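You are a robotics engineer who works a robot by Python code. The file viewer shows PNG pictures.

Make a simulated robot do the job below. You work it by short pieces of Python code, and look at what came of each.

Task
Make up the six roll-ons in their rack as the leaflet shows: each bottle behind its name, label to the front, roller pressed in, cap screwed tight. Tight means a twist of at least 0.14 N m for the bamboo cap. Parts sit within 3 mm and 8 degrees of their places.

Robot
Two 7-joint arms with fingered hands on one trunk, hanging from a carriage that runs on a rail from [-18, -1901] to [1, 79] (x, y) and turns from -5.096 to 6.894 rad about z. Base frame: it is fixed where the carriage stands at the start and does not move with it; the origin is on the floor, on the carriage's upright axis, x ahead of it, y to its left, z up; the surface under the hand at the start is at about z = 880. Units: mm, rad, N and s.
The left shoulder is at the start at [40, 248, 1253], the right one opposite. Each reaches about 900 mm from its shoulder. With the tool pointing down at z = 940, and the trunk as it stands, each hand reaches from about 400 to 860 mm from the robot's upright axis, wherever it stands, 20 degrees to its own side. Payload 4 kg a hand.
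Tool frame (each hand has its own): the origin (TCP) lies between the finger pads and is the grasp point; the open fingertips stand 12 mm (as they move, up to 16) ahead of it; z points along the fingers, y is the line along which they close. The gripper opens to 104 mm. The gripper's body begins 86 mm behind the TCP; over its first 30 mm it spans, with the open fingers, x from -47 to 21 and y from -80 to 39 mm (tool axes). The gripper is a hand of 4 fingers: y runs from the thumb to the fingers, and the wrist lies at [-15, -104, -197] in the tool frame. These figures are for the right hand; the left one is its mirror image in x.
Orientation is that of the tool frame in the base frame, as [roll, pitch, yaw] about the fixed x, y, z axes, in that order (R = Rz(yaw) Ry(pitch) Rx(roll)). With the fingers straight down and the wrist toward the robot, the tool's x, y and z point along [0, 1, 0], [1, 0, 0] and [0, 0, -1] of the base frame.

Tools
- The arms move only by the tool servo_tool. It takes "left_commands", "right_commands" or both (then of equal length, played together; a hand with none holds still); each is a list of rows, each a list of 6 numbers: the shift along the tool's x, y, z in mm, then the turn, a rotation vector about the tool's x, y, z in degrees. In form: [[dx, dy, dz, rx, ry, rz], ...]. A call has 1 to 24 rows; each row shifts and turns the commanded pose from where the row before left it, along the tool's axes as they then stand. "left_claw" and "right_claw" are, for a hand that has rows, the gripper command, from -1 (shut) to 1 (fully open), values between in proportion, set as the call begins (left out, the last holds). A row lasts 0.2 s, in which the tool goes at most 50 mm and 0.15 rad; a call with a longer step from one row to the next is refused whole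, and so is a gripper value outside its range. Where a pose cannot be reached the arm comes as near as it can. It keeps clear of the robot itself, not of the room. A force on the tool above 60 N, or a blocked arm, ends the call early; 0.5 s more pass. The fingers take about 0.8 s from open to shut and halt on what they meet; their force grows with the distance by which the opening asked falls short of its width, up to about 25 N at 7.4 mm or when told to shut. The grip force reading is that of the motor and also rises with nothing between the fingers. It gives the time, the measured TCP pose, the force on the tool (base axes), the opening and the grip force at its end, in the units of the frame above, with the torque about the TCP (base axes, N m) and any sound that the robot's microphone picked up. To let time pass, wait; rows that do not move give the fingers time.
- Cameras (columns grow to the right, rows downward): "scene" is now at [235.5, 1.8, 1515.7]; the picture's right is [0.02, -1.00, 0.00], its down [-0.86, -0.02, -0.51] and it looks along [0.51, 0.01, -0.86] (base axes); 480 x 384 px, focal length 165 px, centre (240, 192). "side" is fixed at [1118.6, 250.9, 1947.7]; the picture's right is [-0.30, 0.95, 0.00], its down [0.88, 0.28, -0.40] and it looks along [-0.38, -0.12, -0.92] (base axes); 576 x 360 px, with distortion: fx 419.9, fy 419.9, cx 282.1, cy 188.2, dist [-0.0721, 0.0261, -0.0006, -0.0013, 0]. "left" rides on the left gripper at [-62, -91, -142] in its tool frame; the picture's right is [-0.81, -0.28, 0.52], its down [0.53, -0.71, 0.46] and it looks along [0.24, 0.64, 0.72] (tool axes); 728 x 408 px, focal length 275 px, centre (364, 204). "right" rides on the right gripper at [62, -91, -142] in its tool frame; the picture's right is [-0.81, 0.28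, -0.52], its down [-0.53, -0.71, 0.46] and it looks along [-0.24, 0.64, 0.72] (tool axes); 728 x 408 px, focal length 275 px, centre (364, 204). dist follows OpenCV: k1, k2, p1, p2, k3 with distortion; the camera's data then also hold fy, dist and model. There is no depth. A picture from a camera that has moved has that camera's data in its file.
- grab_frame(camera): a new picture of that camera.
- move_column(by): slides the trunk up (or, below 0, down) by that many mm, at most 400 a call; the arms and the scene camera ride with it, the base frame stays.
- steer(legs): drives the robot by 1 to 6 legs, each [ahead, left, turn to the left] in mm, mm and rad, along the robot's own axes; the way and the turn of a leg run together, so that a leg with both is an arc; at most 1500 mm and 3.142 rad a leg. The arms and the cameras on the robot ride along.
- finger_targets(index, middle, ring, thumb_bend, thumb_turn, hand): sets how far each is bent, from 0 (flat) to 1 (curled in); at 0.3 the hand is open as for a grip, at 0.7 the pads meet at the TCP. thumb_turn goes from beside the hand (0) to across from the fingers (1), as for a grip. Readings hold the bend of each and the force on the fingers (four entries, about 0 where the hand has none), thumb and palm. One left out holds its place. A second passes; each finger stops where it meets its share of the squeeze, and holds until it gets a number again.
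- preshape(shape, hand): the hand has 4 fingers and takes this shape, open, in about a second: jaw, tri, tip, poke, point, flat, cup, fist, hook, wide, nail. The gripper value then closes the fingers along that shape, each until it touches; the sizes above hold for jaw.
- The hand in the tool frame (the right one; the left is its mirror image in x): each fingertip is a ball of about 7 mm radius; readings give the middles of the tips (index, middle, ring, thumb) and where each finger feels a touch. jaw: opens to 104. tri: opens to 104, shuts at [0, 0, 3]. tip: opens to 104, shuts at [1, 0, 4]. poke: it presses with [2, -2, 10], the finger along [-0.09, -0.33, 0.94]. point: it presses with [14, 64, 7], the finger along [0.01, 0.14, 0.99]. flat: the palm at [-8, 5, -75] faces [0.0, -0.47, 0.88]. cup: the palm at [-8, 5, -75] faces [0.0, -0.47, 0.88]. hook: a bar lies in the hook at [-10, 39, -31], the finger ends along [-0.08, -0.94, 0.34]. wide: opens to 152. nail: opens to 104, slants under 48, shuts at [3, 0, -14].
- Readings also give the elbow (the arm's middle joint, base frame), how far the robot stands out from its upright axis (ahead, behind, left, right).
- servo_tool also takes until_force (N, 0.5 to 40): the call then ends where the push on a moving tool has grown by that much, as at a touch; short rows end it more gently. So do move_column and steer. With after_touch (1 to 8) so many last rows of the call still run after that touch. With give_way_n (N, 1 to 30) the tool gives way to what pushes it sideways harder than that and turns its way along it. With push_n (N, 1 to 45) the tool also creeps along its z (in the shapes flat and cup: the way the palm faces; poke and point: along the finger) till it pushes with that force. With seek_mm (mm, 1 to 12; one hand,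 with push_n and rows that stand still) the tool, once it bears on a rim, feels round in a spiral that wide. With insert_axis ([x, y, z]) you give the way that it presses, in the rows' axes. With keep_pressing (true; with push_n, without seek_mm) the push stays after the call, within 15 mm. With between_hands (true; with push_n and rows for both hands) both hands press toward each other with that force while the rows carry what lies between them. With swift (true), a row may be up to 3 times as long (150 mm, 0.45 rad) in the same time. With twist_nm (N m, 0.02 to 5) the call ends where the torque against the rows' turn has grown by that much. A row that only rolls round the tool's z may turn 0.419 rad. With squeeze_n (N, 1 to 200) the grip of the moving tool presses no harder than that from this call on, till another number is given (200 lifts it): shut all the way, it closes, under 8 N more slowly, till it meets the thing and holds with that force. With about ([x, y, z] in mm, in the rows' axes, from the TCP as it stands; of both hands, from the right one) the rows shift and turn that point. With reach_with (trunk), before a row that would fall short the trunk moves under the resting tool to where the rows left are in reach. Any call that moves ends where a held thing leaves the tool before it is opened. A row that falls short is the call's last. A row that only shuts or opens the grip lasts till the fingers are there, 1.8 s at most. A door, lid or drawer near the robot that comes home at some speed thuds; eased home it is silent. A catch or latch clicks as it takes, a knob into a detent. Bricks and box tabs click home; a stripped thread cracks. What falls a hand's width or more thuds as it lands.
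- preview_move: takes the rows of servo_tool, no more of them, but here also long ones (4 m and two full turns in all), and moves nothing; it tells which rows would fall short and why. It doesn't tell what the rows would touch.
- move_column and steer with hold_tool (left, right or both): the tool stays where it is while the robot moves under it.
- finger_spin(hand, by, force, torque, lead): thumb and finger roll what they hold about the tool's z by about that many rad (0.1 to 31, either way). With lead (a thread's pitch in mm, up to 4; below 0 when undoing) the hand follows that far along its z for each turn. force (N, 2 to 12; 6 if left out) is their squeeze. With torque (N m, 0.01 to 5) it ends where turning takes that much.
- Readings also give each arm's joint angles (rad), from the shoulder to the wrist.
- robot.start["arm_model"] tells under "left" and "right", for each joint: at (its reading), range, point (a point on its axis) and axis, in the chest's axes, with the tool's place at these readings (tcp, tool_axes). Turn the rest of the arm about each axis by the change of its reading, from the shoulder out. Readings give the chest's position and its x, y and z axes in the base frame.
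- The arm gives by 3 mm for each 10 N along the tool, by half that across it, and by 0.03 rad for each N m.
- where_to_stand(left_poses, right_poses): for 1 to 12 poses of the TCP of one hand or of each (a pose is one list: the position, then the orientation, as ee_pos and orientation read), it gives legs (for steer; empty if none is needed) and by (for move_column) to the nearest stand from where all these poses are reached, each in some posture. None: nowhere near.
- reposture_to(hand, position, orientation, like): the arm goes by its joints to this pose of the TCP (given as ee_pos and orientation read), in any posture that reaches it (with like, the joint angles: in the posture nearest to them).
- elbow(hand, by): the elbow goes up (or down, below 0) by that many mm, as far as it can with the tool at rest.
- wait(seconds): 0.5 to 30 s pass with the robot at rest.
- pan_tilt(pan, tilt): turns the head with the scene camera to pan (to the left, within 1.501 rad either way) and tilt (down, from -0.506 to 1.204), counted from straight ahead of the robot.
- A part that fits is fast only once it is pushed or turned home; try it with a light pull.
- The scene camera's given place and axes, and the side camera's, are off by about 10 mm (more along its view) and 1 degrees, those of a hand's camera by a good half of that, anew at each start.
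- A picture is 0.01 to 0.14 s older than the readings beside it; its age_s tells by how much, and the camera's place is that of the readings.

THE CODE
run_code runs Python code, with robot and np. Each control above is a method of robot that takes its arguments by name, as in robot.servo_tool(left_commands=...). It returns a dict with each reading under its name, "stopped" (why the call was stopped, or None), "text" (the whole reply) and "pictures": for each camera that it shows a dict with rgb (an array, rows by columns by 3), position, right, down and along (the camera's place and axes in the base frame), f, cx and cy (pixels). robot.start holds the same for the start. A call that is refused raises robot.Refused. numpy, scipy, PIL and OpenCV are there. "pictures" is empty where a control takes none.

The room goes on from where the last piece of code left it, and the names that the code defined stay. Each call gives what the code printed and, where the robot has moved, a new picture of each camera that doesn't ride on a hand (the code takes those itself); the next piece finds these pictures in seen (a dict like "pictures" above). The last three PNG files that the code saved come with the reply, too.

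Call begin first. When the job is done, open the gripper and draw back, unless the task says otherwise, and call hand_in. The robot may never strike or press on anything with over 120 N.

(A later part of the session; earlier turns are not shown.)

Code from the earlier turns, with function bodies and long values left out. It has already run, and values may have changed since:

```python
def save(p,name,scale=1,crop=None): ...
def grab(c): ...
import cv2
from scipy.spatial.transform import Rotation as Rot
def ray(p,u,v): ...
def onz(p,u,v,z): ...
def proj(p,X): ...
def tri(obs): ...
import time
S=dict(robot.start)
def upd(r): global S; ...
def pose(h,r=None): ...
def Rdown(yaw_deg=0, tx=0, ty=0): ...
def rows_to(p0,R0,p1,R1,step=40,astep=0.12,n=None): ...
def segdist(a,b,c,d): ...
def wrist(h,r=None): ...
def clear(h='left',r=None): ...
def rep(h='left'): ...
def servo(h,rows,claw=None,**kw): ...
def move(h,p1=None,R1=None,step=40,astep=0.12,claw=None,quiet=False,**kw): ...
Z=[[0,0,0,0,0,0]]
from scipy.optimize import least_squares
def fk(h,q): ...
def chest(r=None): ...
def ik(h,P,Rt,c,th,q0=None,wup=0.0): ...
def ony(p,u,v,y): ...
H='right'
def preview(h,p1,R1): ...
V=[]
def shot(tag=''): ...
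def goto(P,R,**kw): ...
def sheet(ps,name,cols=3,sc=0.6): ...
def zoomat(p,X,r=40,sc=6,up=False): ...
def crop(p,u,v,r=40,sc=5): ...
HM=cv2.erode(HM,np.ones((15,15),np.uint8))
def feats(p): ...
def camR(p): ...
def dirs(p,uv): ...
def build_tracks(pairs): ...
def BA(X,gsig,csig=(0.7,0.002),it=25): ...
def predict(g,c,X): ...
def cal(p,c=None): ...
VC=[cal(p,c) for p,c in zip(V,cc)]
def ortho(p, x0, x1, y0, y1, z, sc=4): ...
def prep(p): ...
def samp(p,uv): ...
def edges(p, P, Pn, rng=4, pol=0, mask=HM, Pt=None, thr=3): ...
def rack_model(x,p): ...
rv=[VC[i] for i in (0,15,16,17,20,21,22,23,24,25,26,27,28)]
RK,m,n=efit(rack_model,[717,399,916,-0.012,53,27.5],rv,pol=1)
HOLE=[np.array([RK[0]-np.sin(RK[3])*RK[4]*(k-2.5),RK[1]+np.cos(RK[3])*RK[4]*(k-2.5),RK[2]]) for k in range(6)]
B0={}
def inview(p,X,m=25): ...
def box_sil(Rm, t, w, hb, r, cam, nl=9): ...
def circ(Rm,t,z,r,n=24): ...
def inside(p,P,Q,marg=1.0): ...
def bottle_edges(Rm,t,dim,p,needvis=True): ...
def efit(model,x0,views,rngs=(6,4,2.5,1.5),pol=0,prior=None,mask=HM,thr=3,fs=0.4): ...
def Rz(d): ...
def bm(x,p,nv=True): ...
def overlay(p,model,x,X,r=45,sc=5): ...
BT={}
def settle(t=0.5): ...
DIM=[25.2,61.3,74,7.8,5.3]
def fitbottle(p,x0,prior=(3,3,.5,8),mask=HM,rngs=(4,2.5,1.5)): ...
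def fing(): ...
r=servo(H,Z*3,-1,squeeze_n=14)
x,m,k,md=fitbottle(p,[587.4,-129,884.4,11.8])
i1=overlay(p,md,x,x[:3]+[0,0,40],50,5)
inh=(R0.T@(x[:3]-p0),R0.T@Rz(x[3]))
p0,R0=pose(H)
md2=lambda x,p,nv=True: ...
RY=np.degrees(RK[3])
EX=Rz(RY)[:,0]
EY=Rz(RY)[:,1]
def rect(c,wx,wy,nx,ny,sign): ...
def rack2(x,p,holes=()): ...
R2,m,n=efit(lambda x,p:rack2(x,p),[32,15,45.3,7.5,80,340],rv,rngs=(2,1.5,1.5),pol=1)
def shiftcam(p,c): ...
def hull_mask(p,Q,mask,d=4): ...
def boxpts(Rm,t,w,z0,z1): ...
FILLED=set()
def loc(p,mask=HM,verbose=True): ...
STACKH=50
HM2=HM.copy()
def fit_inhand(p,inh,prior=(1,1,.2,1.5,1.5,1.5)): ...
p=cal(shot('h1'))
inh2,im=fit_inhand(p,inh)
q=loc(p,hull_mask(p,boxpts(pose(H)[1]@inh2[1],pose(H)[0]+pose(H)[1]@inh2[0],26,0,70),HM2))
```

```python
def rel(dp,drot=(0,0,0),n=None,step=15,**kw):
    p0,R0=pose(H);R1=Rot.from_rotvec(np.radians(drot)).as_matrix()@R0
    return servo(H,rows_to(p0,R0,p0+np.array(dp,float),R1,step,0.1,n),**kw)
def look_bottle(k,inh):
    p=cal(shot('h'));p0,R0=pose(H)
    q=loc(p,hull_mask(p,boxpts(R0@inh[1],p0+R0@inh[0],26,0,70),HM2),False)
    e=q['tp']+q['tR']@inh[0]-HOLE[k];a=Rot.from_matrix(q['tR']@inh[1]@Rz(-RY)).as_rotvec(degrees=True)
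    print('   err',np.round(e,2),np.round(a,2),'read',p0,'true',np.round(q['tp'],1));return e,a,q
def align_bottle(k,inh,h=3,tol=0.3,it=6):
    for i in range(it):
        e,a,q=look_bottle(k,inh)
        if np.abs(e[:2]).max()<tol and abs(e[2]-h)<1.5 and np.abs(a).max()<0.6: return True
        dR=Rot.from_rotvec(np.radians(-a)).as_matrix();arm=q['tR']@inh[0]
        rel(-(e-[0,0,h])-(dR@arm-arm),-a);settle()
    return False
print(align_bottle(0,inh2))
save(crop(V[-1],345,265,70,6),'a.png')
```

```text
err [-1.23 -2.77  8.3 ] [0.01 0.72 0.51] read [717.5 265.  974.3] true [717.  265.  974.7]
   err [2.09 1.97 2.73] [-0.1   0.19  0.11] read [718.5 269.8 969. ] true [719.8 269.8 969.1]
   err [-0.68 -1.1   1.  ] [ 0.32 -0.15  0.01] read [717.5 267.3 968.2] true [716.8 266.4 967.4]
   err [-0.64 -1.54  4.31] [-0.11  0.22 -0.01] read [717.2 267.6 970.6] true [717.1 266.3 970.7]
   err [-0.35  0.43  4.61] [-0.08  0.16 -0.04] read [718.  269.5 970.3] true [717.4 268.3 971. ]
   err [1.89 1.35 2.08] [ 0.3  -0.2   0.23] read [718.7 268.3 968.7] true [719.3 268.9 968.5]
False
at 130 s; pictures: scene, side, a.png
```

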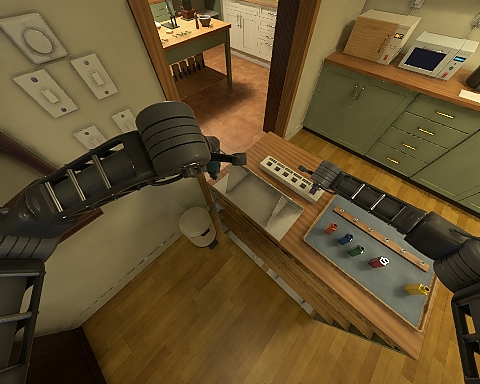

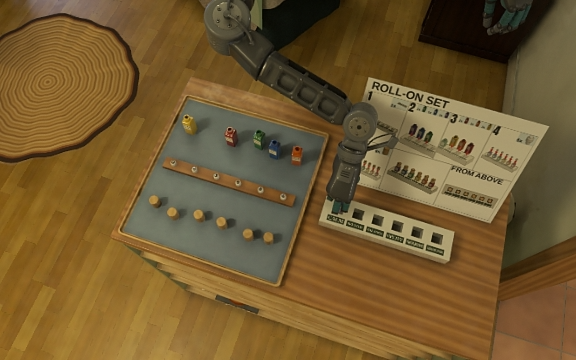

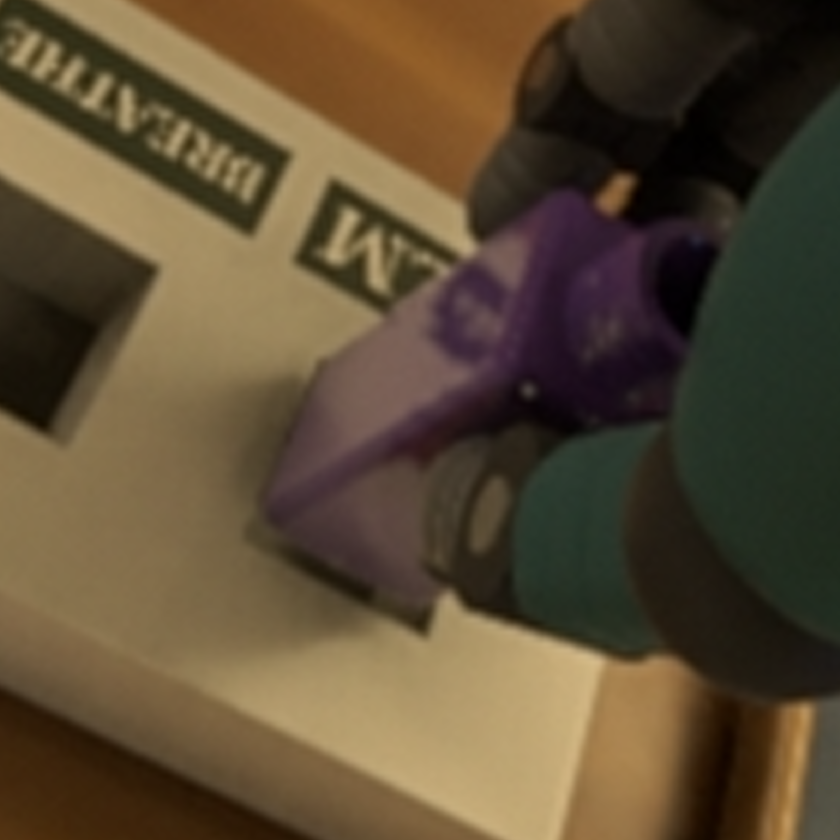

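```python
rel([0,0,5]);settle()
def tp():
    p=cal(shot('t'));V.pop();p0,R0=pose(H)
    return loc(p,hull_mask(p,boxpts(R0@inh2[1],p0+R0@inh2[0],26,0,70),HM2),False)['tp']
last=tp()
for d,n in [([0,0,0],1),([0,0,0],3),([0,0,0],1),([.1,0,0],1),([.1,0,0],1),([.1,0,0],1),([0,-.3,0],1),([0,-.3,0],1),([0,-.3,0],1),([-1,0,0],10),([0,1,0],10),([0,0,-1],10),([0,0,1],1),([0,0,-1],1),([0,0,1],1),([0,0,-1],1)]:
    rel(d,n=n);a=pose(H)[0];settle();t=tp();print(d,n,np.round(t-last,2),'true',np.round(t,1),'read',a,pose(H)[0],S['chest position']);last=t
```

```text
[0, 0, 0] 1 [-0.04 -0.09 -0.02] true [718.  266.3 974.7] read [716.9 267.7 973.8] [716.9 267.7 973.8] [1.0, 71.7, 1329.4]
[0, 0, 0] 3 [-0.01  0.01  0.01] true [718.  266.3 974.7] read [716.9 267.7 973.8] [716.9 267.7 973.8] [1.0, 71.7, 1329.4]
[0, 0, 0] 1 [0.   0.01 0.01] true [718.  266.3 974.7] read [716.9 267.7 973.8] [716.9 267.7 973.8] [1.0, 71.7, 1329.4]
[0.1, 0, 0] 1 [-0.01 -0.01  0.01] true [718.  266.3 974.7] read [716.9 267.7 973.8] [716.9 267.7 973.8] [1.0, 71.7, 1329.4]
[0.1, 0, 0] 1 [-0.01  0.01  0.02] true [718.  266.3 974.7] read [716.9 267.7 973.8] [716.9 267.7 973.8] [1.0, 71.7, 1329.4]
[0.1, 0, 0] 1 [ 0.01 -0.   -0.02] true [718.  266.3 974.7] read [716.9 267.7 973.8] [716.9 267.7 973.8] [1.0, 71.7, 1329.4]
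[0, -0.3, 0] 1 [ 0.58 -0.38  0.34] true [718.6 265.9 975.1] read [718.3 266.7 974.3] [718.3 266.6 974.1] [1.0, 71.7, 1329.4]
[0, -0.3, 0] 1 [0.01 0.11 0.04] true [718.6 266.  975.1] read [718.3 266.6 974.1] [718.3 266.7 974.2] [1.0, 71.7, 1329.4]
[0, -0.3, 0] 1 [-2.1   2.05 -1.02] true [716.5 268.1 974.1] read [718.2 266.7 974.8] [717.2 268.3 974.6] [1.0, 71.7, 1329.4]
[-1, 0, 0] 10 [ 0.07 -1.03 -0.34] true [716.5 267.  973.7] read [716.8 266.7 974.1] [716.9 266.6 974.3] [1.0, 71.7, 1329.4]
[0, 1, 0] 10 [ 1.13  0.92 -0.51] true [717.7 268.  973.2] read [717.6 268.7 973.4] [717.6 268.6 973.5] [1.0, 71.7, 1329.4]
[0, 0, -1] 10 [-2.38 -0.46 -0.69] true [715.3 267.5 972.5] read [714.9 267.6 973. ] [714.9 267.6 973. ] [1.0, 71.7, 1329.4]
[0, 0, 1] 1 [0.8  0.7  2.28] true [716.1 268.2 974.8] read [715.3 268.3 973.1] [715.4 268.2 973.3] [1.0, 71.7, 1329.4]
[0, 0, -1] 1 [-0.19  0.41 -2.33] true [715.9 268.6 972.5] read [715.6 269.2 973.1] [715.6 269.1 972.7] [1.0, 71.7, 1329.4]
[0, 0, 1] 1 [-0.27 -0.59  0.19] true [715.6 268.  972.7] read [715.4 269.2 973.3] [715.5 269.1 973.5] [1.0, 71.7, 1329.4]
[0, 0, -1] 1 [ 2.09 -0.4   2.04] true [717.7 267.6 974.7] read [716.9 268.8 972.2] [716.7 268.1 974.1] [1.0, 71.7, 1329.4]
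at 151 s; pictures: scene, side
```

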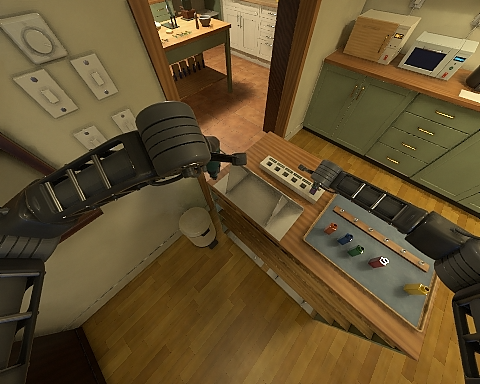

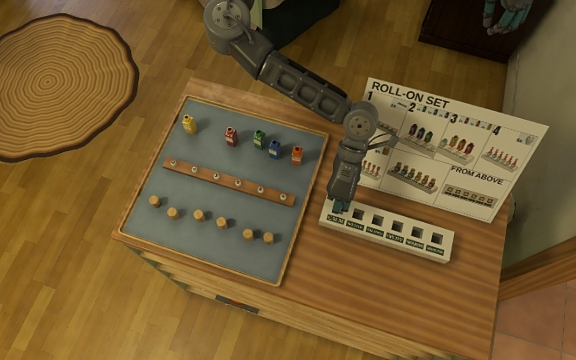

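```python
class Cm: pass
C=Cm()
def creset():
    C.p,C.R=pose(H);C.n=1;C.nr=1
def cupd(p=None,R=None):
    if p is None: p,R=pose(H)
    if np.linalg.norm(p-C.p)>5: print('   (reanchor)',p-C.p);C.n=0;C.nr=0
    C.p=C.p+(p-C.p)/(C.n+1);C.n=min(C.n+1,8)
    C.R=C.R@Rot.from_rotvec(Rot.from_matrix(C.R.T@R).as_rotvec()/(C.nr+1)).as_matrix();C.nr=min(C.nr+1,10)
def go(p1=None,R1=None,step=35,astep=0.12,n=None,wait=0.5,quiet=False,update=True,**kw):
    p1=C.p if p1 is None else np.array(p1,float);R1=C.R if R1 is None else R1
    rows=rows_to(C.p,C.R,p1,R1,step,astep,n);d=np.linalg.norm(p1-C.p)
    if d>60 or len(rows)>5 and not kw:
        pv=robot.preview_move(right_commands=rows if len(rows)<=24 else rows_to(C.p,C.R,p1,R1,n=24))
        if 'every row is in reach' not in pv['text']: raise RuntimeError(pv['text'])
    for i in range(0,len(rows),24):
        r=servo(H,rows[i:i+24],**kw)
        if r['stopped']: break
    st=r['stopped']
    if st: print('   STOP',st)
    if wait: settle(wait)
    if st or 'push_n' in kw or 'give_way_n' in kw: creset()
    else:
        C.p,C.R=p1,R1
        if d>80: C.n=min(C.n,3)
        if wait and update: cupd()
    if not quiet: rep(H)
    return r
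def rep(h='right'):
    p,R=pose(h);yaw=np.degrees(np.arctan2(R[1,1],R[0,1]))
    print(f"t={S['time_s']} p={p} yaw={yaw:.1f} z={R[:2,2]} F={S.get(h+'_mean force',S[h+'_ft_force'])} T={S[h+'_wrist_torque']} w={S[h+'_gripper_width']} g={S[h+'_grasp_force']} clr={clear(h):.0f}"+(f" stop={S['stopped']}" if S['stopped'] else ''))
def extra(r):
    for l in r['text'].split('\n'):
        if not l.startswith(('left_','right_','time_s','trunk travel','robot x','stands out','chest','head pan','right joints allow','left joints allow')): print('   >>',l)
creset();C.p=np.array([716.5,267.8,973.1]);C.n=8;C.nr=2
Rt=Rz(RY)@inh2[1].T;Pt=HOLE[0]-Rt@inh2[0];print(Pt)
go(Pt+[0,0,3],Rt)
e,a,q=look_bottle(0,inh2)
r=go(Pt+[0,0,-8],Rt,step=2,until_force=3);extra(r)
e,a,q=look_bottle(0,inh2);fing()
save(crop(V[-1],345,265,70,6),'a.png')
```

```text
[717.58  267.768 966.396]
t=152.1 p=[718.  268.3 970.2] yaw=-1.1 z=[0.019 0.01 ] F=[-0.02, -0.16, -0.88] T=[0.01, 0.01, -0.02] w=19.1 g=13.8 clr=153
   err [0.83 0.4  4.11] [ 0.26 -0.27  0.12] read [718.  268.3 970.2] true [718.2 267.9 970.5]
t=154.3 p=[717.3 268.3 959.6] yaw=-1.0 z=[0.009 0.001] F=[0.0, -0.11, -0.15] T=[-0.02, -0.03, -0.01] w=19.1 g=13.7 clr=152
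   err [ 0.19 -0.11 -5.94] [-0.2   0.4   0.08] read [717.3 268.3 959.6] true [718.1 267.8 960.4]
   tips [[9.2, 16.1, 4.4], [-9.2, 17.5, 4.1], [-25.2, -3.4, -65.3], [0.0, -19.4, 3.4]] ff [7.0, 6.3, 0.0, 0.0, 13.1, 0.0] {'right_touch': [[7.3, 11.9, 4.0], [-9.0, 12.1, 4.1], None, [-0.2, -13.9, 2.8]]}
at 154 s; pictures: scene, side, a.png
```

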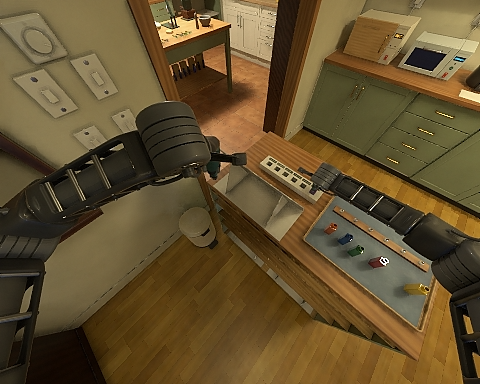

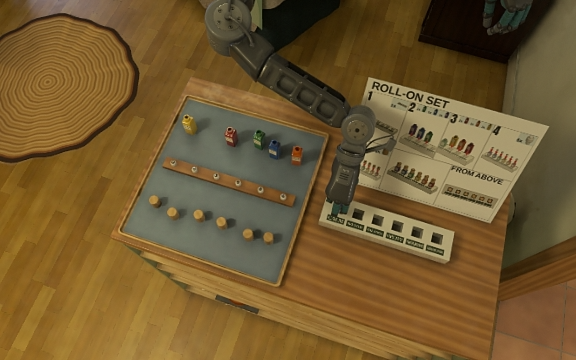

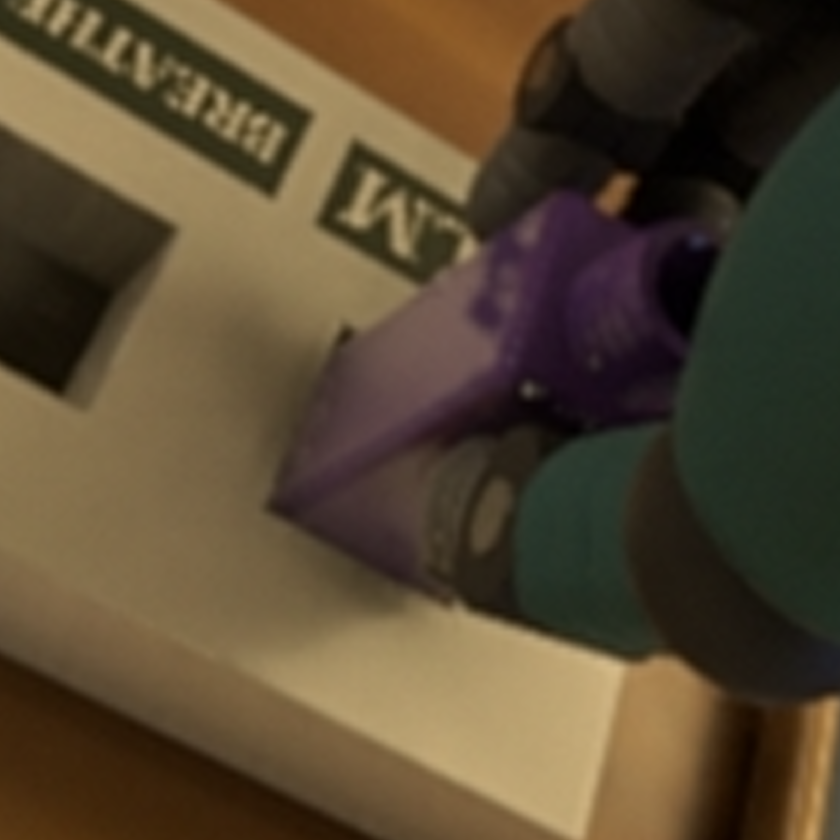

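```python
r=go(Pt+[0,0,-37],Rt,step=3,until_force=3);extra(r)
e,a,q=look_bottle(0,inh2);fing()
save(crop(V[-1],345,265,70,6),'a.png')
```

```text
STOP stopped in row 8 (right hand): the force on the tool changed by as much as was asked; the commanded pose now lies on the row's line, as far along as the tool got
t=157.0 p=[718.8 268.5 942. ] yaw=-1.0 z=[0.009 0.001] F=[-0.04, 0.0, 1.11] T=[0.01, 0.03, 0.04] w=19.1 g=13.8 clr=151
   >> stopped in row 8 (right hand): the force on the tool changed by as much as was asked; the commanded pose now lies on the row's line, as far along as the tool got
   err [  1.87  -0.12 -23.92] [-0.3   0.34  0.21] read [718.8 268.5 942. ] true [719.7 267.9 942.5]
   tips [[8.4, 15.5, 4.8], [-10.3, 15.8, 4.0], [-25.2, -3.4, -65.3], [0.0, -19.4, 3.4]] ff [7.5, 6.4, 0.1, 0.1, 13.8, 0.0] {'right_touch': [[9.1, 12.1, 4.3], [-9.9, 11.6, 3.7], None, [0.1, -14.2, 2.6]]}
at 157 s; pictures: scene, side, a.png
```

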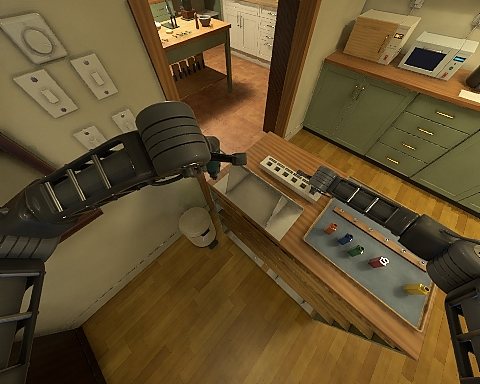

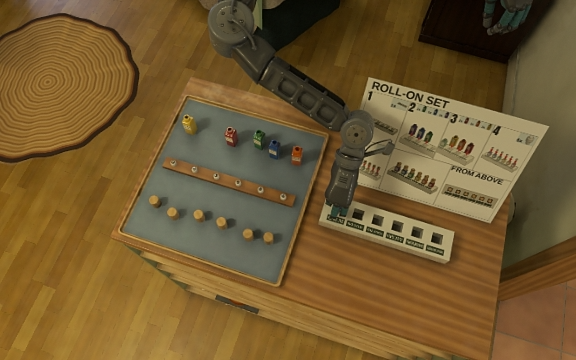

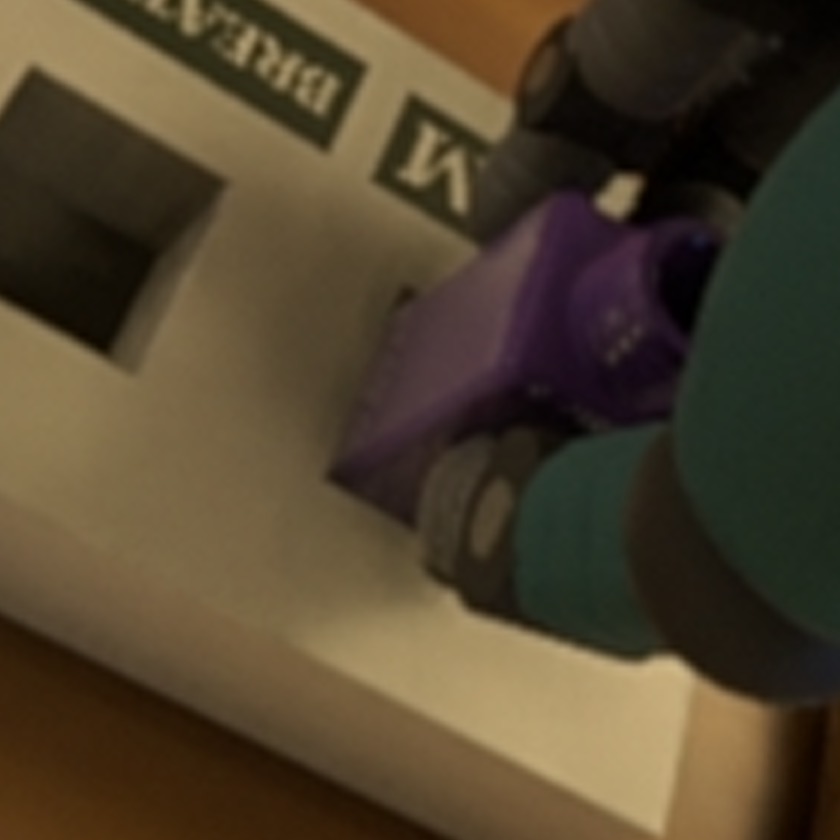

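```python
r=go(C.p+[0,0,-8],step=1,until_force=5);
e,a,q=look_bottle(0,inh2);fing()
```

```text
STOP stopped in row 6 (right hand): the force on the tool changed by as much as was asked; the commanded pose now lies on the row's line, as far along as the tool got
t=159.2 p=[718.6 267.8 942.7] yaw=-1.0 z=[0.009 0.001] F=[0.3, 0.33, 1.71] T=[0.03, 0.02, 0.01] w=19.2 g=14.6 clr=151
   err [  0.64  -0.15 -24.26] [-0.29  0.41  0.12] read [718.6 267.8 942.7] true [718.6 267.9 942.1]
   tips [[8.4, 15.5, 4.8], [-10.3, 15.8, 4.0], [-25.2, -3.4, -65.3], [0.0, -19.4, 3.4]] ff [7.8, 6.4, 0.0, 0.1, 13.8, 0.0] {'right_touch': [[8.2, 12.2, 3.9], [-10.0, 12.2, 4.3], None, [-0.2, -14.3, 3.3]]}
at 159 s; pictures: scene, side
```

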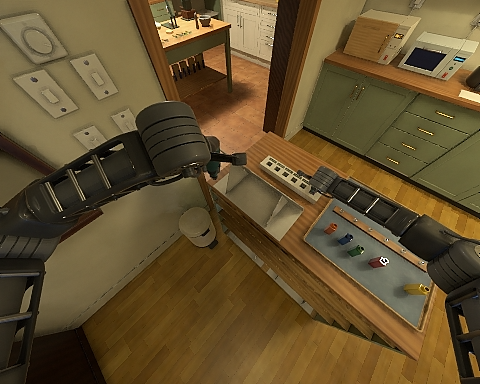

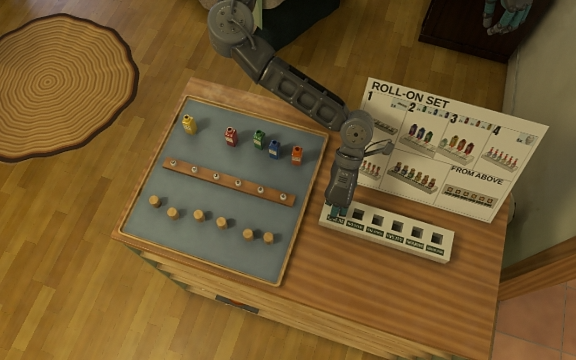

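```python
def release_bottle(k):
    servo(H,Z*4,-0.1);rep()
    go(C.p+[0,0,45],step=12);go(C.p+[0,0,45],quiet=True)
    FILLED.add(k)
def pick_bottle(n):
    x=BT[n]
    go([690,120,1040],Rdown(5),quiet=True)
    go([x[0],x[1],1035],Rdown(x[3]),quiet=True);go([x[0],x[1],1000],quiet=True)
    p=cal(shot(n));x1,m,k,md=fitbottle(p,x,prior=(3,3,.1,8));print(n,x[:4],'->',x1,m,k)
    yw=(x1[3]+x[3])/2;assert abs(x1[3]-x[3])<5 and np.linalg.norm(x1[:2]-x[:2])<2.5
    i0=overlay(p,md,x1,x1[:3]+[0,0,40],50,4)
    go([x[0],x[1],968],Rdown(yw),step=20,quiet=True)
    r=go([x[0],x[1],934.5],step=10,until_force=4);assert not r['stopped']
    servo(H,Z*3,-1,squeeze_n=6);servo(H,Z*3,-1,squeeze_n=14);rep();fing()
    p=cal(shot('grasp'));p0,R0=pose(H)
    x2,m,k,md=fitbottle(p,[x[0],x[1],p0[2]-(0.5*(p0[2]+C.p[2])-884.5),yw],prior=(3,3,.2,3),mask=HM2);print(x2,m,k)
    i1=overlay(p,md,x2,x2[:3]+[0,0,40],50,4)
    inh=(R0.T@(x2[:3]-p0),R0.T@Rz(x2[3]));print(inh[0])
    go(C.p+[0,0,20],step=10,wait=0,quiet=True);go([*C.p[:2],1045],step=30)
    return inh,[i0,i1]
release_bottle(0);pa=shot('after')
inh,ims=pick_bottle('blue')
sheet(ims+[crop(pa,330,280,50,4)],'a.png',3,1.0)
```

```text
t=160.9 p=[717.5 267.8 940.1] yaw=-1.0 z=[0.009 0.001] F=[0.33, 0.13, 0.57] T=[-0.01, 0.01, 0.0] w=46.8 g=0.1 clr=150
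t=162.8 p=[718.8 267.1 985.9] yaw=-1.0 z=[0.009 0.001] F=[0.05, -0.07, -0.05] T=[0.02, 0.0, -0.03] w=46.8 g=0.1 clr=160
blue [604.585  55.264 884.227  -6.659] -> [605.014  55.572 884.2   -11.219] 0.21060859420468986 [53]
t=172.2 p=[605.4  55.4 934. ] yaw=-8.9 z=[0.001 0.004] F=[0.15, 0.13, -0.02] T=[0.01, 0.0, -0.03] w=46.8 g=0.1 clr=204
t=174.9 p=[603.4  55.1 934.1] yaw=-8.9 z=[0.001 0.004] F=[-0.08, -0.15, 0.51] T=[0.02, -0.02, 0.05] w=18.2 g=14.1 clr=204
   tips [[9.2, 13.5, 4.9], [-9.1, 16.1, 4.1], [-25.4, -4.6, -65.0], [0.0, -21.0, 3.2]] ff [8.2, 5.7, 0.1, 0.0, 13.7, 0.0] {'right_touch': [[8.8, 8.8, 4.8], [-9.3, 11.9, 3.7], None, [0.7, -16.6, 2.4]]}
[602.677  54.922 884.315  -6.092] 0.2532038399334179 [24]
[-0.487 -0.717 49.783]
t=177.6 p=[ 604.5   54.5 1042. ] yaw=-8.9 z=[0.001 0.004] F=[-0.14, 0.19, -0.54] T=[0.0, -0.02, 0.01] w=18.3 g=14.2 clr=227
at 178 s; pictures: scene, side, a.png
```

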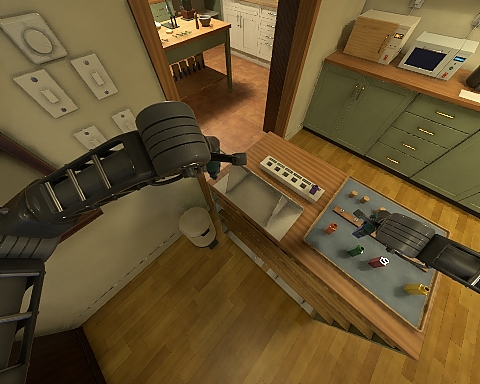

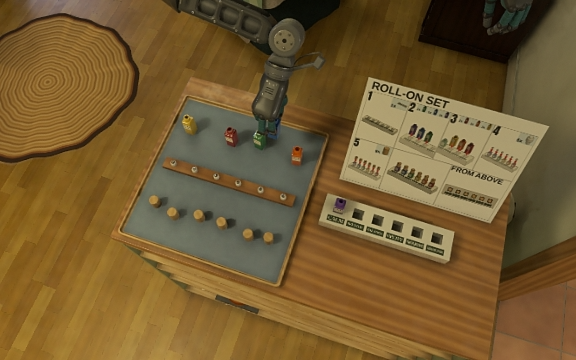

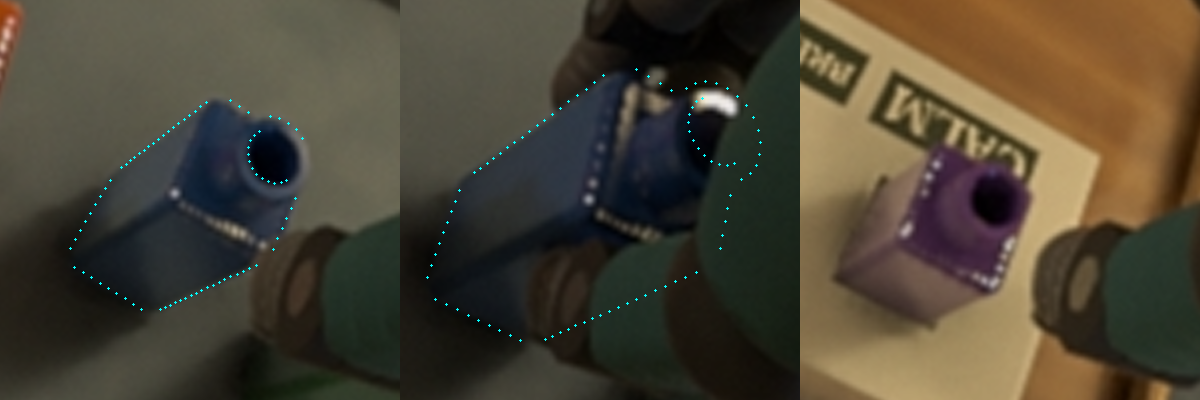

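```python
def hover_bottle(k,inh):
    go([700,150,1045],Rdown(2),quiet=True);go([*HOLE[k][:2],1040],Rdown(RY),quiet=True)
    go(HOLE[k]+[0,0,50+14],step=20)
    p=cal(shot('h'));ih,im=fit_inhand(p,inh,prior=(1.5,1.5,.2,2,2,2.5));ih,im=fit_inhand(p,ih,prior=(1,1,.1,1.5,1.5,2));print(ih[0],Rot.from_matrix(Rdown(0)@ih[1]).as_rotvec(degrees=True))
    Rt=Rz(RY)@ih[1].T;Pt=HOLE[k]-Rt@ih[0]
    for h in (9,6,4):
        go(Pt+[0,0,h],Rt,quiet=True,update=False);e,a,q=look_bottle(k,ih);cupd(q['tp'],q['tR'])
    return ih,Rt,Pt,im
def insert_bottle(k,ih,Rt,Pt):
    r=go(Pt+[0,0,-6],Rt,step=2,until_force=3)
    e,a,q=look_bottle(k,ih)
    if r['stopped']: return False
    r=go(Pt+[0,0,-30],Rt,step=3,until_force=4)
    e,a,q=look_bottle(k,ih)
    return e[2]<-23
ih,Rt,Pt,im=hover_bottle(1,inh);save(im,'a.png',1.3)
ok=insert_bottle(1,ih,Rt,Pt);print(ok)
save(crop(V[-1],345,265,70,5),'b.png')
```

```text
t=182.8 p=[719.  319.7 979.6] yaw=-0.7 z=[0.004 0.004] F=[0.21, -0.31, -1.04] T=[0.0, -0.02, -0.02] w=18.2 g=13.7 clr=147
   inhand [-0.21  -0.995  0.006  1.831 -0.027 -1.303] 0.15 [18]
   inhand [-0.221 -0.608  0.     0.14   0.26  -1.072] 0.13 [25]
[-0.813 -4.007 49.736] [0.036 1.997 5.16 ]
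   err [-1.19 -0.42 10.2 ] [ 0.01 -0.01 -0.02] read [718.9 319.9 975.3] true [718.9 319.6 976.1]
   err [-0.41  0.48  4.81] [-0.07 -0.05  0.06] read [720.1 321.2 971. ] true [719.6 320.6 970.7]
   err [ 0.51 -0.2   2.83] [-0.03  0.04  0.01] read [720.7 320.4 969.8] true [720.6 319.9 968.8]
   STOP stopped in row 5 (right hand): the force on the tool changed by as much as was asked; the commanded pose now lies on the row's line, as far along as the tool got
t=188.6 p=[720.  322.  961.9] yaw=-5.9 z=[ 0.035 -0.005] F=[-1.04, -0.62, 0.94] T=[-0.06, 0.03, -0.02] w=17.4 g=13.9 clr=132
   err [-0.19 -0.65 -4.43] [-0.17 -0.04  0.01] read [720.  322.  961.9] true [719.8 319.5 961.5]
False
at 189 s; pictures: scene, side, a.png, b.png
```

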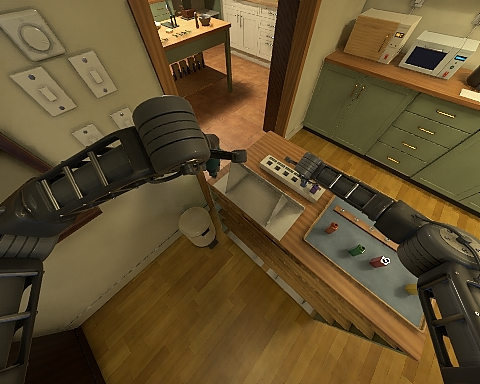

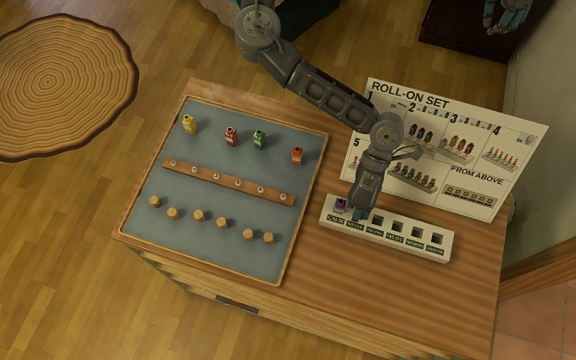

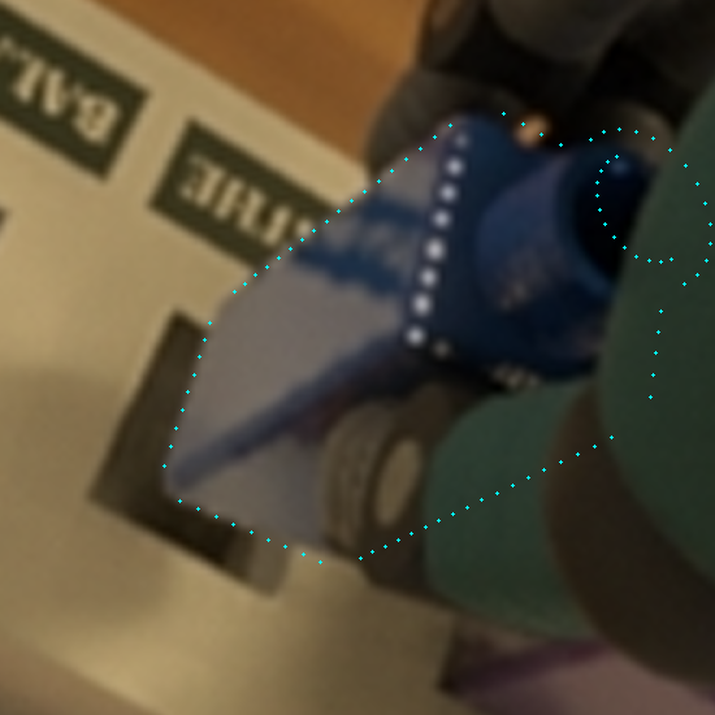

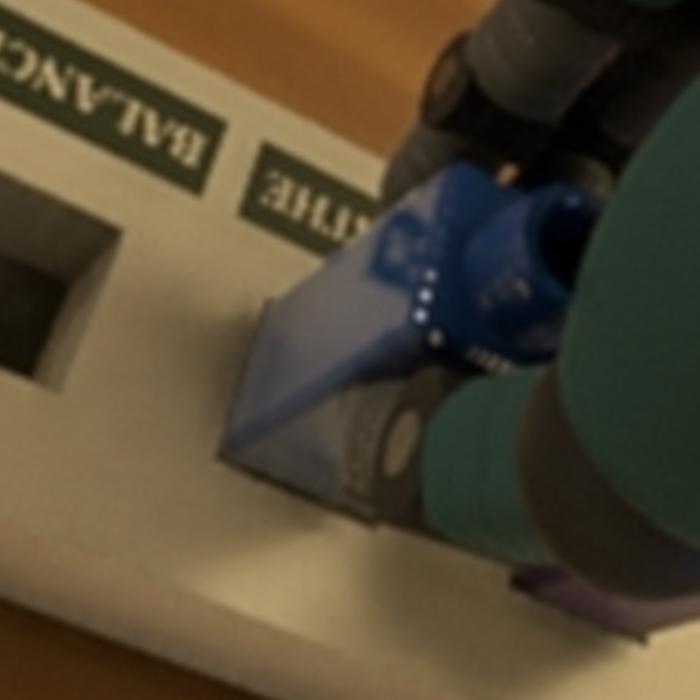

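```python
fing()
p=cal(V[-1]);p0,R0=pose(H)
md2=lambda x,p,nv=True: bottle_edges(R0@ih[1],p0+R0@ih[0],DIM,p,nv)
a=crop(V[-2],350,262,55,6);b=crop(V[-1],350,262,55,6)
gam=lambda im:(255*(im/255.)**0.65).astype(np.uint8)
sheet([gam(a),gam(b)],'a.png',2,1.0)
```

```text
tips [[9.0, 12.6, 5.0], [-8.2, 15.2, 4.5], [-26.3, -3.6, -66.3], [1.5, -20.9, 3.0]] ff [10.0, 4.4, 0.0, 0.0, 15.3, 0.0] {'right_touch': [[8.2, 9.6, 5.0], [-8.9, 11.0, 4.7], None, [1.4, -16.8, 3.8]]}
at 189 s; pictures: a.png
```

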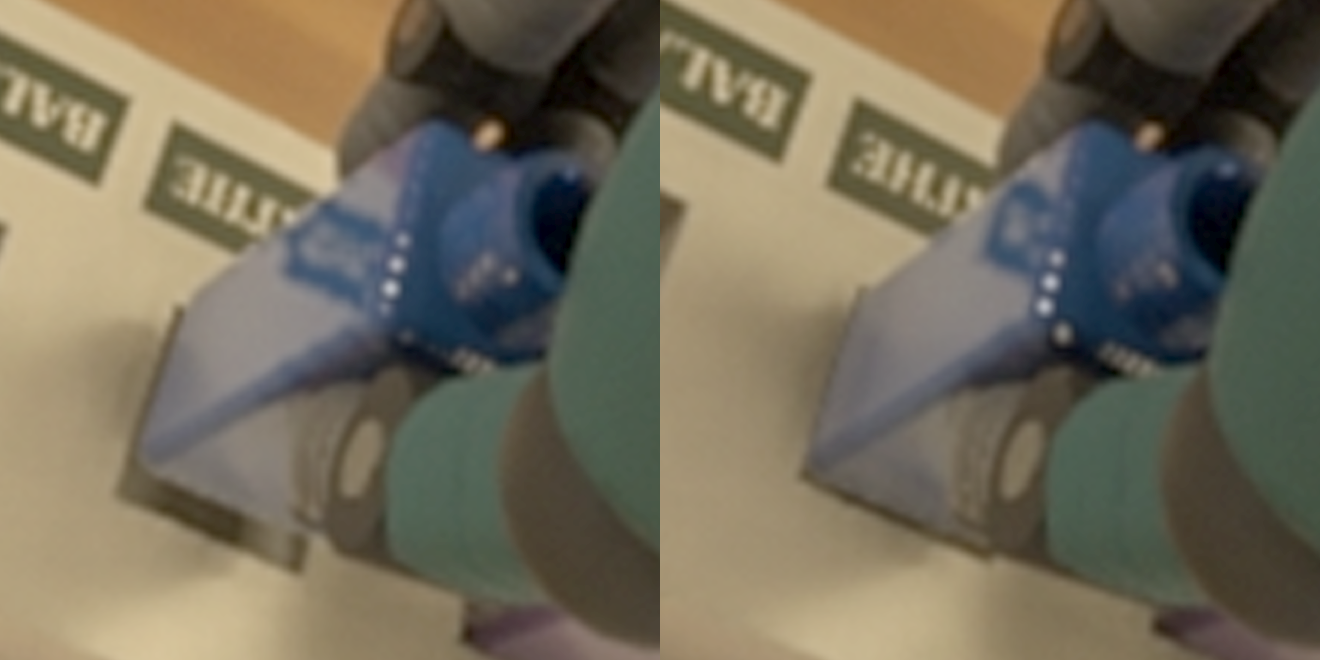

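```python
C.p=np.array([Pt[0],Pt[1],961.7]);C.R=Rt;C.n=4
r=go(Pt+[-0.8,0,-12],Rt,step=2,until_force=5);e,a,q=look_bottle(1,ih);fing()
if not r['stopped']:
    r=go(Pt+[-0.8,0,-30],Rt,step=3,until_force=5);e,a,q=look_bottle(1,ih);fing()
save(gam(crop(V[-1],345,265,70,5)),'b.png')
```

```text
t=190.2 p=[719.2 319.9 954.4] yaw=-5.9 z=[ 0.035 -0.005] F=[0.18, -0.23, -0.72] T=[0.01, 0.0, -0.01] w=17.1 g=13.9 clr=131
   err [ -0.3   -0.69 -12.03] [-0.21  0.06  0.04] read [719.2 319.9 954.4] true [719.8 319.5 953.9]
   tips [[9.0, 12.6, 5.0], [-7.6, 15.8, 4.2], [-26.3, -3.6, -66.3], [1.5, -20.9, 3.0]] ff [9.1, 5.0, 0.0, 0.0, 14.1, 0.0] {'right_touch': [[8.0, 8.3, 4.0], [-8.6, 11.6, 3.6], None, [1.2, -15.8, 4.0]]}
   STOP stopped in row 7 (right hand): the force on the tool changed by as much as was asked; the commanded pose now lies on the row's line, as far along as the tool got
t=192.9 p=[720.9 318.4 940.5] yaw=-5.9 z=[ 0.035 -0.003] F=[-0.06, -0.88, 1.1] T=[0.0, 0.01, -0.01] w=17.2 g=13.8 clr=129
   err [  0.83  -0.82 -26.5 ] [ 0.08 -0.02  0.09] read [720.9 318.4 940.5] true [720.9 319.1 939.4]
   tips [[9.0, 12.6, 5.0], [-7.6, 15.8, 4.2], [-26.3, -3.6, -66.3], [1.5, -20.9, 3.0]] ff [9.2, 5.0, 0.1, 0.0, 14.5, 0.1] {'right_touch': [[8.5, 9.6, 5.0], [-9.1, 11.1, 4.4], None, [0.9, -16.7, 2.9]]}
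at 193 s; pictures: scene, side, b.png
```

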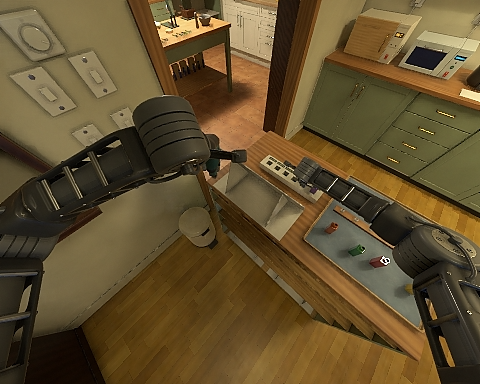

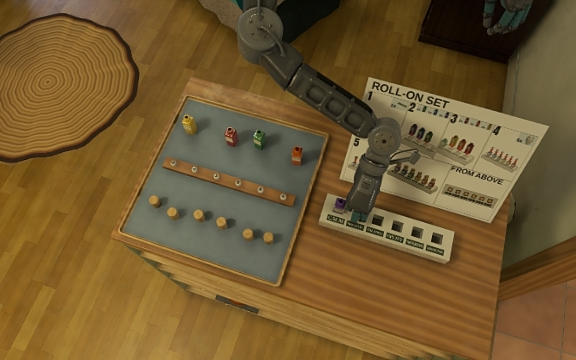

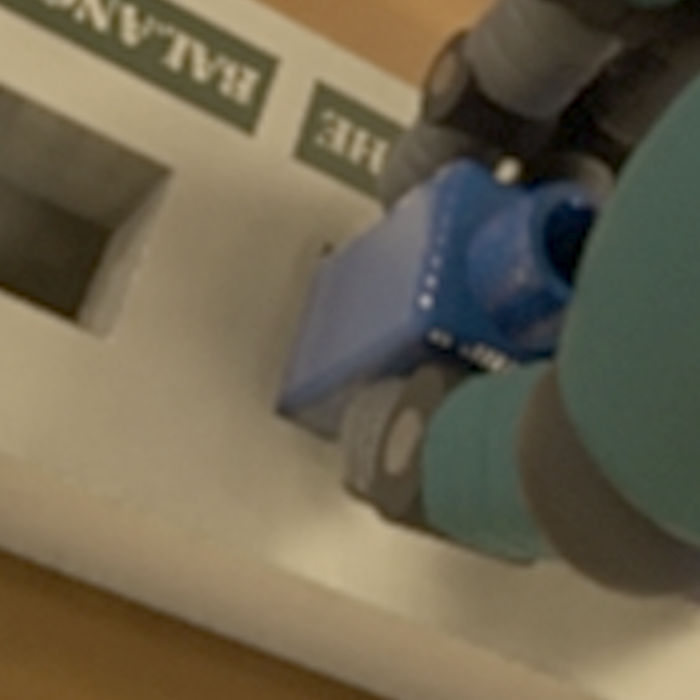

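```python
def check_bottle(k):
    p=cal(shot('chk'));q=loc(p)
    x,m,n,md=fitbottle(q,[*HOLE[k][:2],892,RY],prior=(2,2,2,3));print('   seated',x[:3]-HOLE[k],x[3]-RY,m)
    return overlay(q,md,x,x[:3]+[0,0,50],50,4)
release_bottle(1);ia=check_bottle(1)
inh,ims=pick_bottle('green')
ih,Rt,Pt,im=hover_bottle(2,inh)
sheet([ia]+ims+[cv2.resize(im,(400,400))],'a.png',4,0.9)
```

```text
t=194.7 p=[720.9 318.6 940.2] yaw=-5.9 z=[ 0.035 -0.003] F=[-0.02, -0.11, 0.33] T=[-0.02, 0.02, 0.01] w=47.0 g=0.0 clr=129
t=196.3 p=[719.5 321.2 984.4] yaw=-5.9 z=[ 0.035 -0.003] F=[0.44, 0.5, -0.24] T=[0.0, -0.04, 0.03] w=47.0 g=0.1 clr=140
   loc [-0.52 -0.26  0.34 -0.6   0.72 -0.63] med 0.08 334
   seated [  2.593  -1.081 -29.063] 1.9067804692661512 0.17978899058449044
green [588.157   5.375 884.339  -8.449] -> [589.915   6.136 884.321 -14.053] 0.18965328488233907 [50]
Traceback (most recent call last):
  File "code33", line 7, in <module>
    inh,ims=pick_bottle('green')
            ~~~~~~~~~~~^^^^^^^^^
  File "code29", line 11, in pick_bottle
    yw=(x1[3]+x[3])/2;assert abs(x1[3]-x[3])<5 and np.linalg.norm(x1[:2]-x[:2])<2.5
                             ^^^^^^^^^^^^^^^^^^^^^^^^^^^^^^^^^^^^^^^^^^^^^^^^^^^^^^
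AssertionError
at 203 s; pictures: scene, side
```

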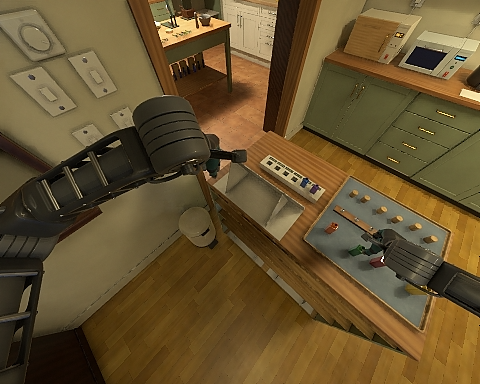

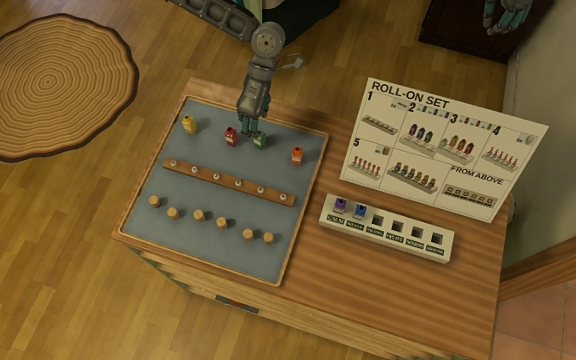

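```python
def overlay(p,model,x,X,r=45,sc=5,g=0.65):
    u,v=proj(p,X);im=(255*(crop(p,u,v,r,sc)/255.)**g).astype(np.uint8);P,_,_,vis=model(x,p)
    for a,b in (proj(p,P[vis])-[u-r,v-r])*sc: cv2.circle(im,(int(round(a)),int(round(b))),1,(0,255,255),-1)
    return im
p=cal(V[-1]);x=BT['green']
x1,m,k,md=fitbottle(p,x,prior=(3,3,.1,8))
pb=cal([v for v in V if v['tag']=='p'][1])
xr=BT['red'];xr1,_,_,_=fitbottle(pb,xr,prior=(3,3,.1,8));xg1,_,_,_=fitbottle(pb,x,prior=(3,3,.1,8));print(xr1,xg1)
sheet([overlay(p,md,x1,x1[:3]+[0,0,40],38,8),overlay(pb,md,xg1,xg1[:3]+[0,0,40],60.8,5),overlay(VC[1],md,x[:4],x[:3]+[0,0,50],30.4,10),cv2.resize(ia,(608,608))],'a.png',2,1.0)
```

```text
[605.985 -72.923 881.644  -2.991] [589.721   6.255 882.721 -10.666]
at 203 s; pictures: a.png
```

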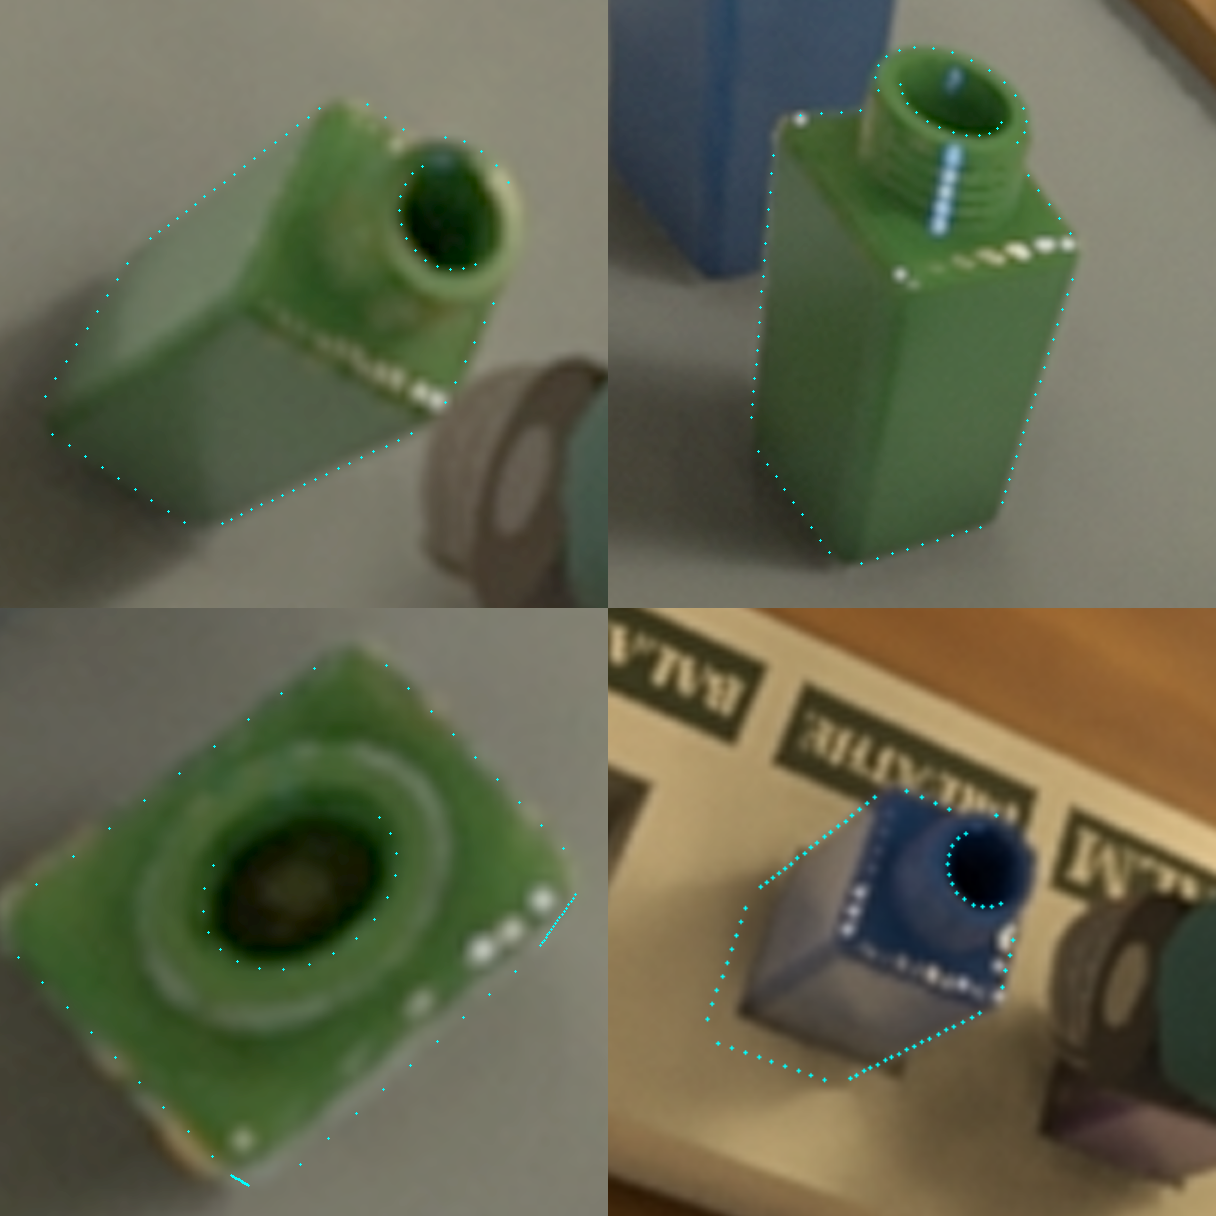

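```python
close=[cal(v) for v in V if v['tag'] in('p','blue','green','lift','grasp')]
names=['green','red','orange','yellow']
views=[(p,False) for p in VC]+[(p,True) for p in close]
X=np.r_[np.concatenate([BT[n][[0,1,3]] for n in names]),884.5,24.5,60.5,73,7.7,5.1,np.zeros(3*len(close))]
def item(X,bi,vi_,nv):
    p,free=views[vi_]
    if free: p=shiftcam(p,np.r_[X[18+3*(vi_-len(VC)):][:3],0,0,0])
    return p,bottle_edges(Rz(X[3*bi+2]),np.r_[X[3*bi:3*bi+2],X[12]],X[13:18],p,nv)
for p,_ in views: prep(p)
its=[(bi,vi_) for bi,n in enumerate(names) for vi_,(p,_) in enumerate(views) if inview(p,B0[n],12) and inview(p,B0[n]-[0,0,65],12) and np.linalg.norm(p['position']-B0[n])<300]
print(len(its));t=time.time()
for rng in (2.5,1.5,1.5):
    E=[]
    for bi,vi_ in its:
        p,(P,N,T,vis)=item(X,bi,vi_,True);tt,n,ok=edges(p,P,N,rng,0,HM2,T,6);E.append((bi,vi_,tt,n,ok&vis))
    def f(X):
        r=[]
        for bi,vi_,tt,n,ok in E:
            p,(P,_,_,_)=item(X,bi,vi_,False);r.append(((proj(p,P)-tt)*n).sum(1)[ok])
        return np.r_[np.concatenate(r),X[18:]*0.8]
    s_=least_squares(f,X,loss='cauchy',f_scale=0.4,max_nfev=5);X=s_.x;print(X[:18],np.median(np.abs(s_.fun)),time.time()-t)
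print(X[18:].reshape(-1,3))
```

```text
38
[ 588.115    5.631   -8.488  603.596  -72.742   -3.972  605.26   119.331    6.122  602.229 -201.326   -3.898  884.74    24.677   61.126   73.433    7.461
    5.191] 0.46492102067036495 8.180415153503418
[ 588.123    5.701   -8.768  603.541  -72.818   -4.037  605.173  119.389    6.13   602.145 -201.444   -2.713  884.485   24.652   61.397   73.712    7.527
    5.291] 0.31609049354266233 16.411170721054077
[ 588.214    5.75    -8.689  603.543  -72.86    -4.069  605.114  119.403    6.172  602.139 -201.473   -2.243  884.387   24.631   61.511   73.933    7.632
    5.417] 0.3016738166945492 25.832883834838867
[[ 0.435 -0.645  0.204]
 [-0.869  0.276  0.821]
 [-0.588 -0.731 -0.452]
 [-1.147 -0.67   0.884]
 [ 0.174 -0.528 -0.086]
 [ 0.629 -0.157 -2.506]
 [-1.6   -0.519 -0.806]]
at 203 s; pictures: none, as the robot has not moved
```

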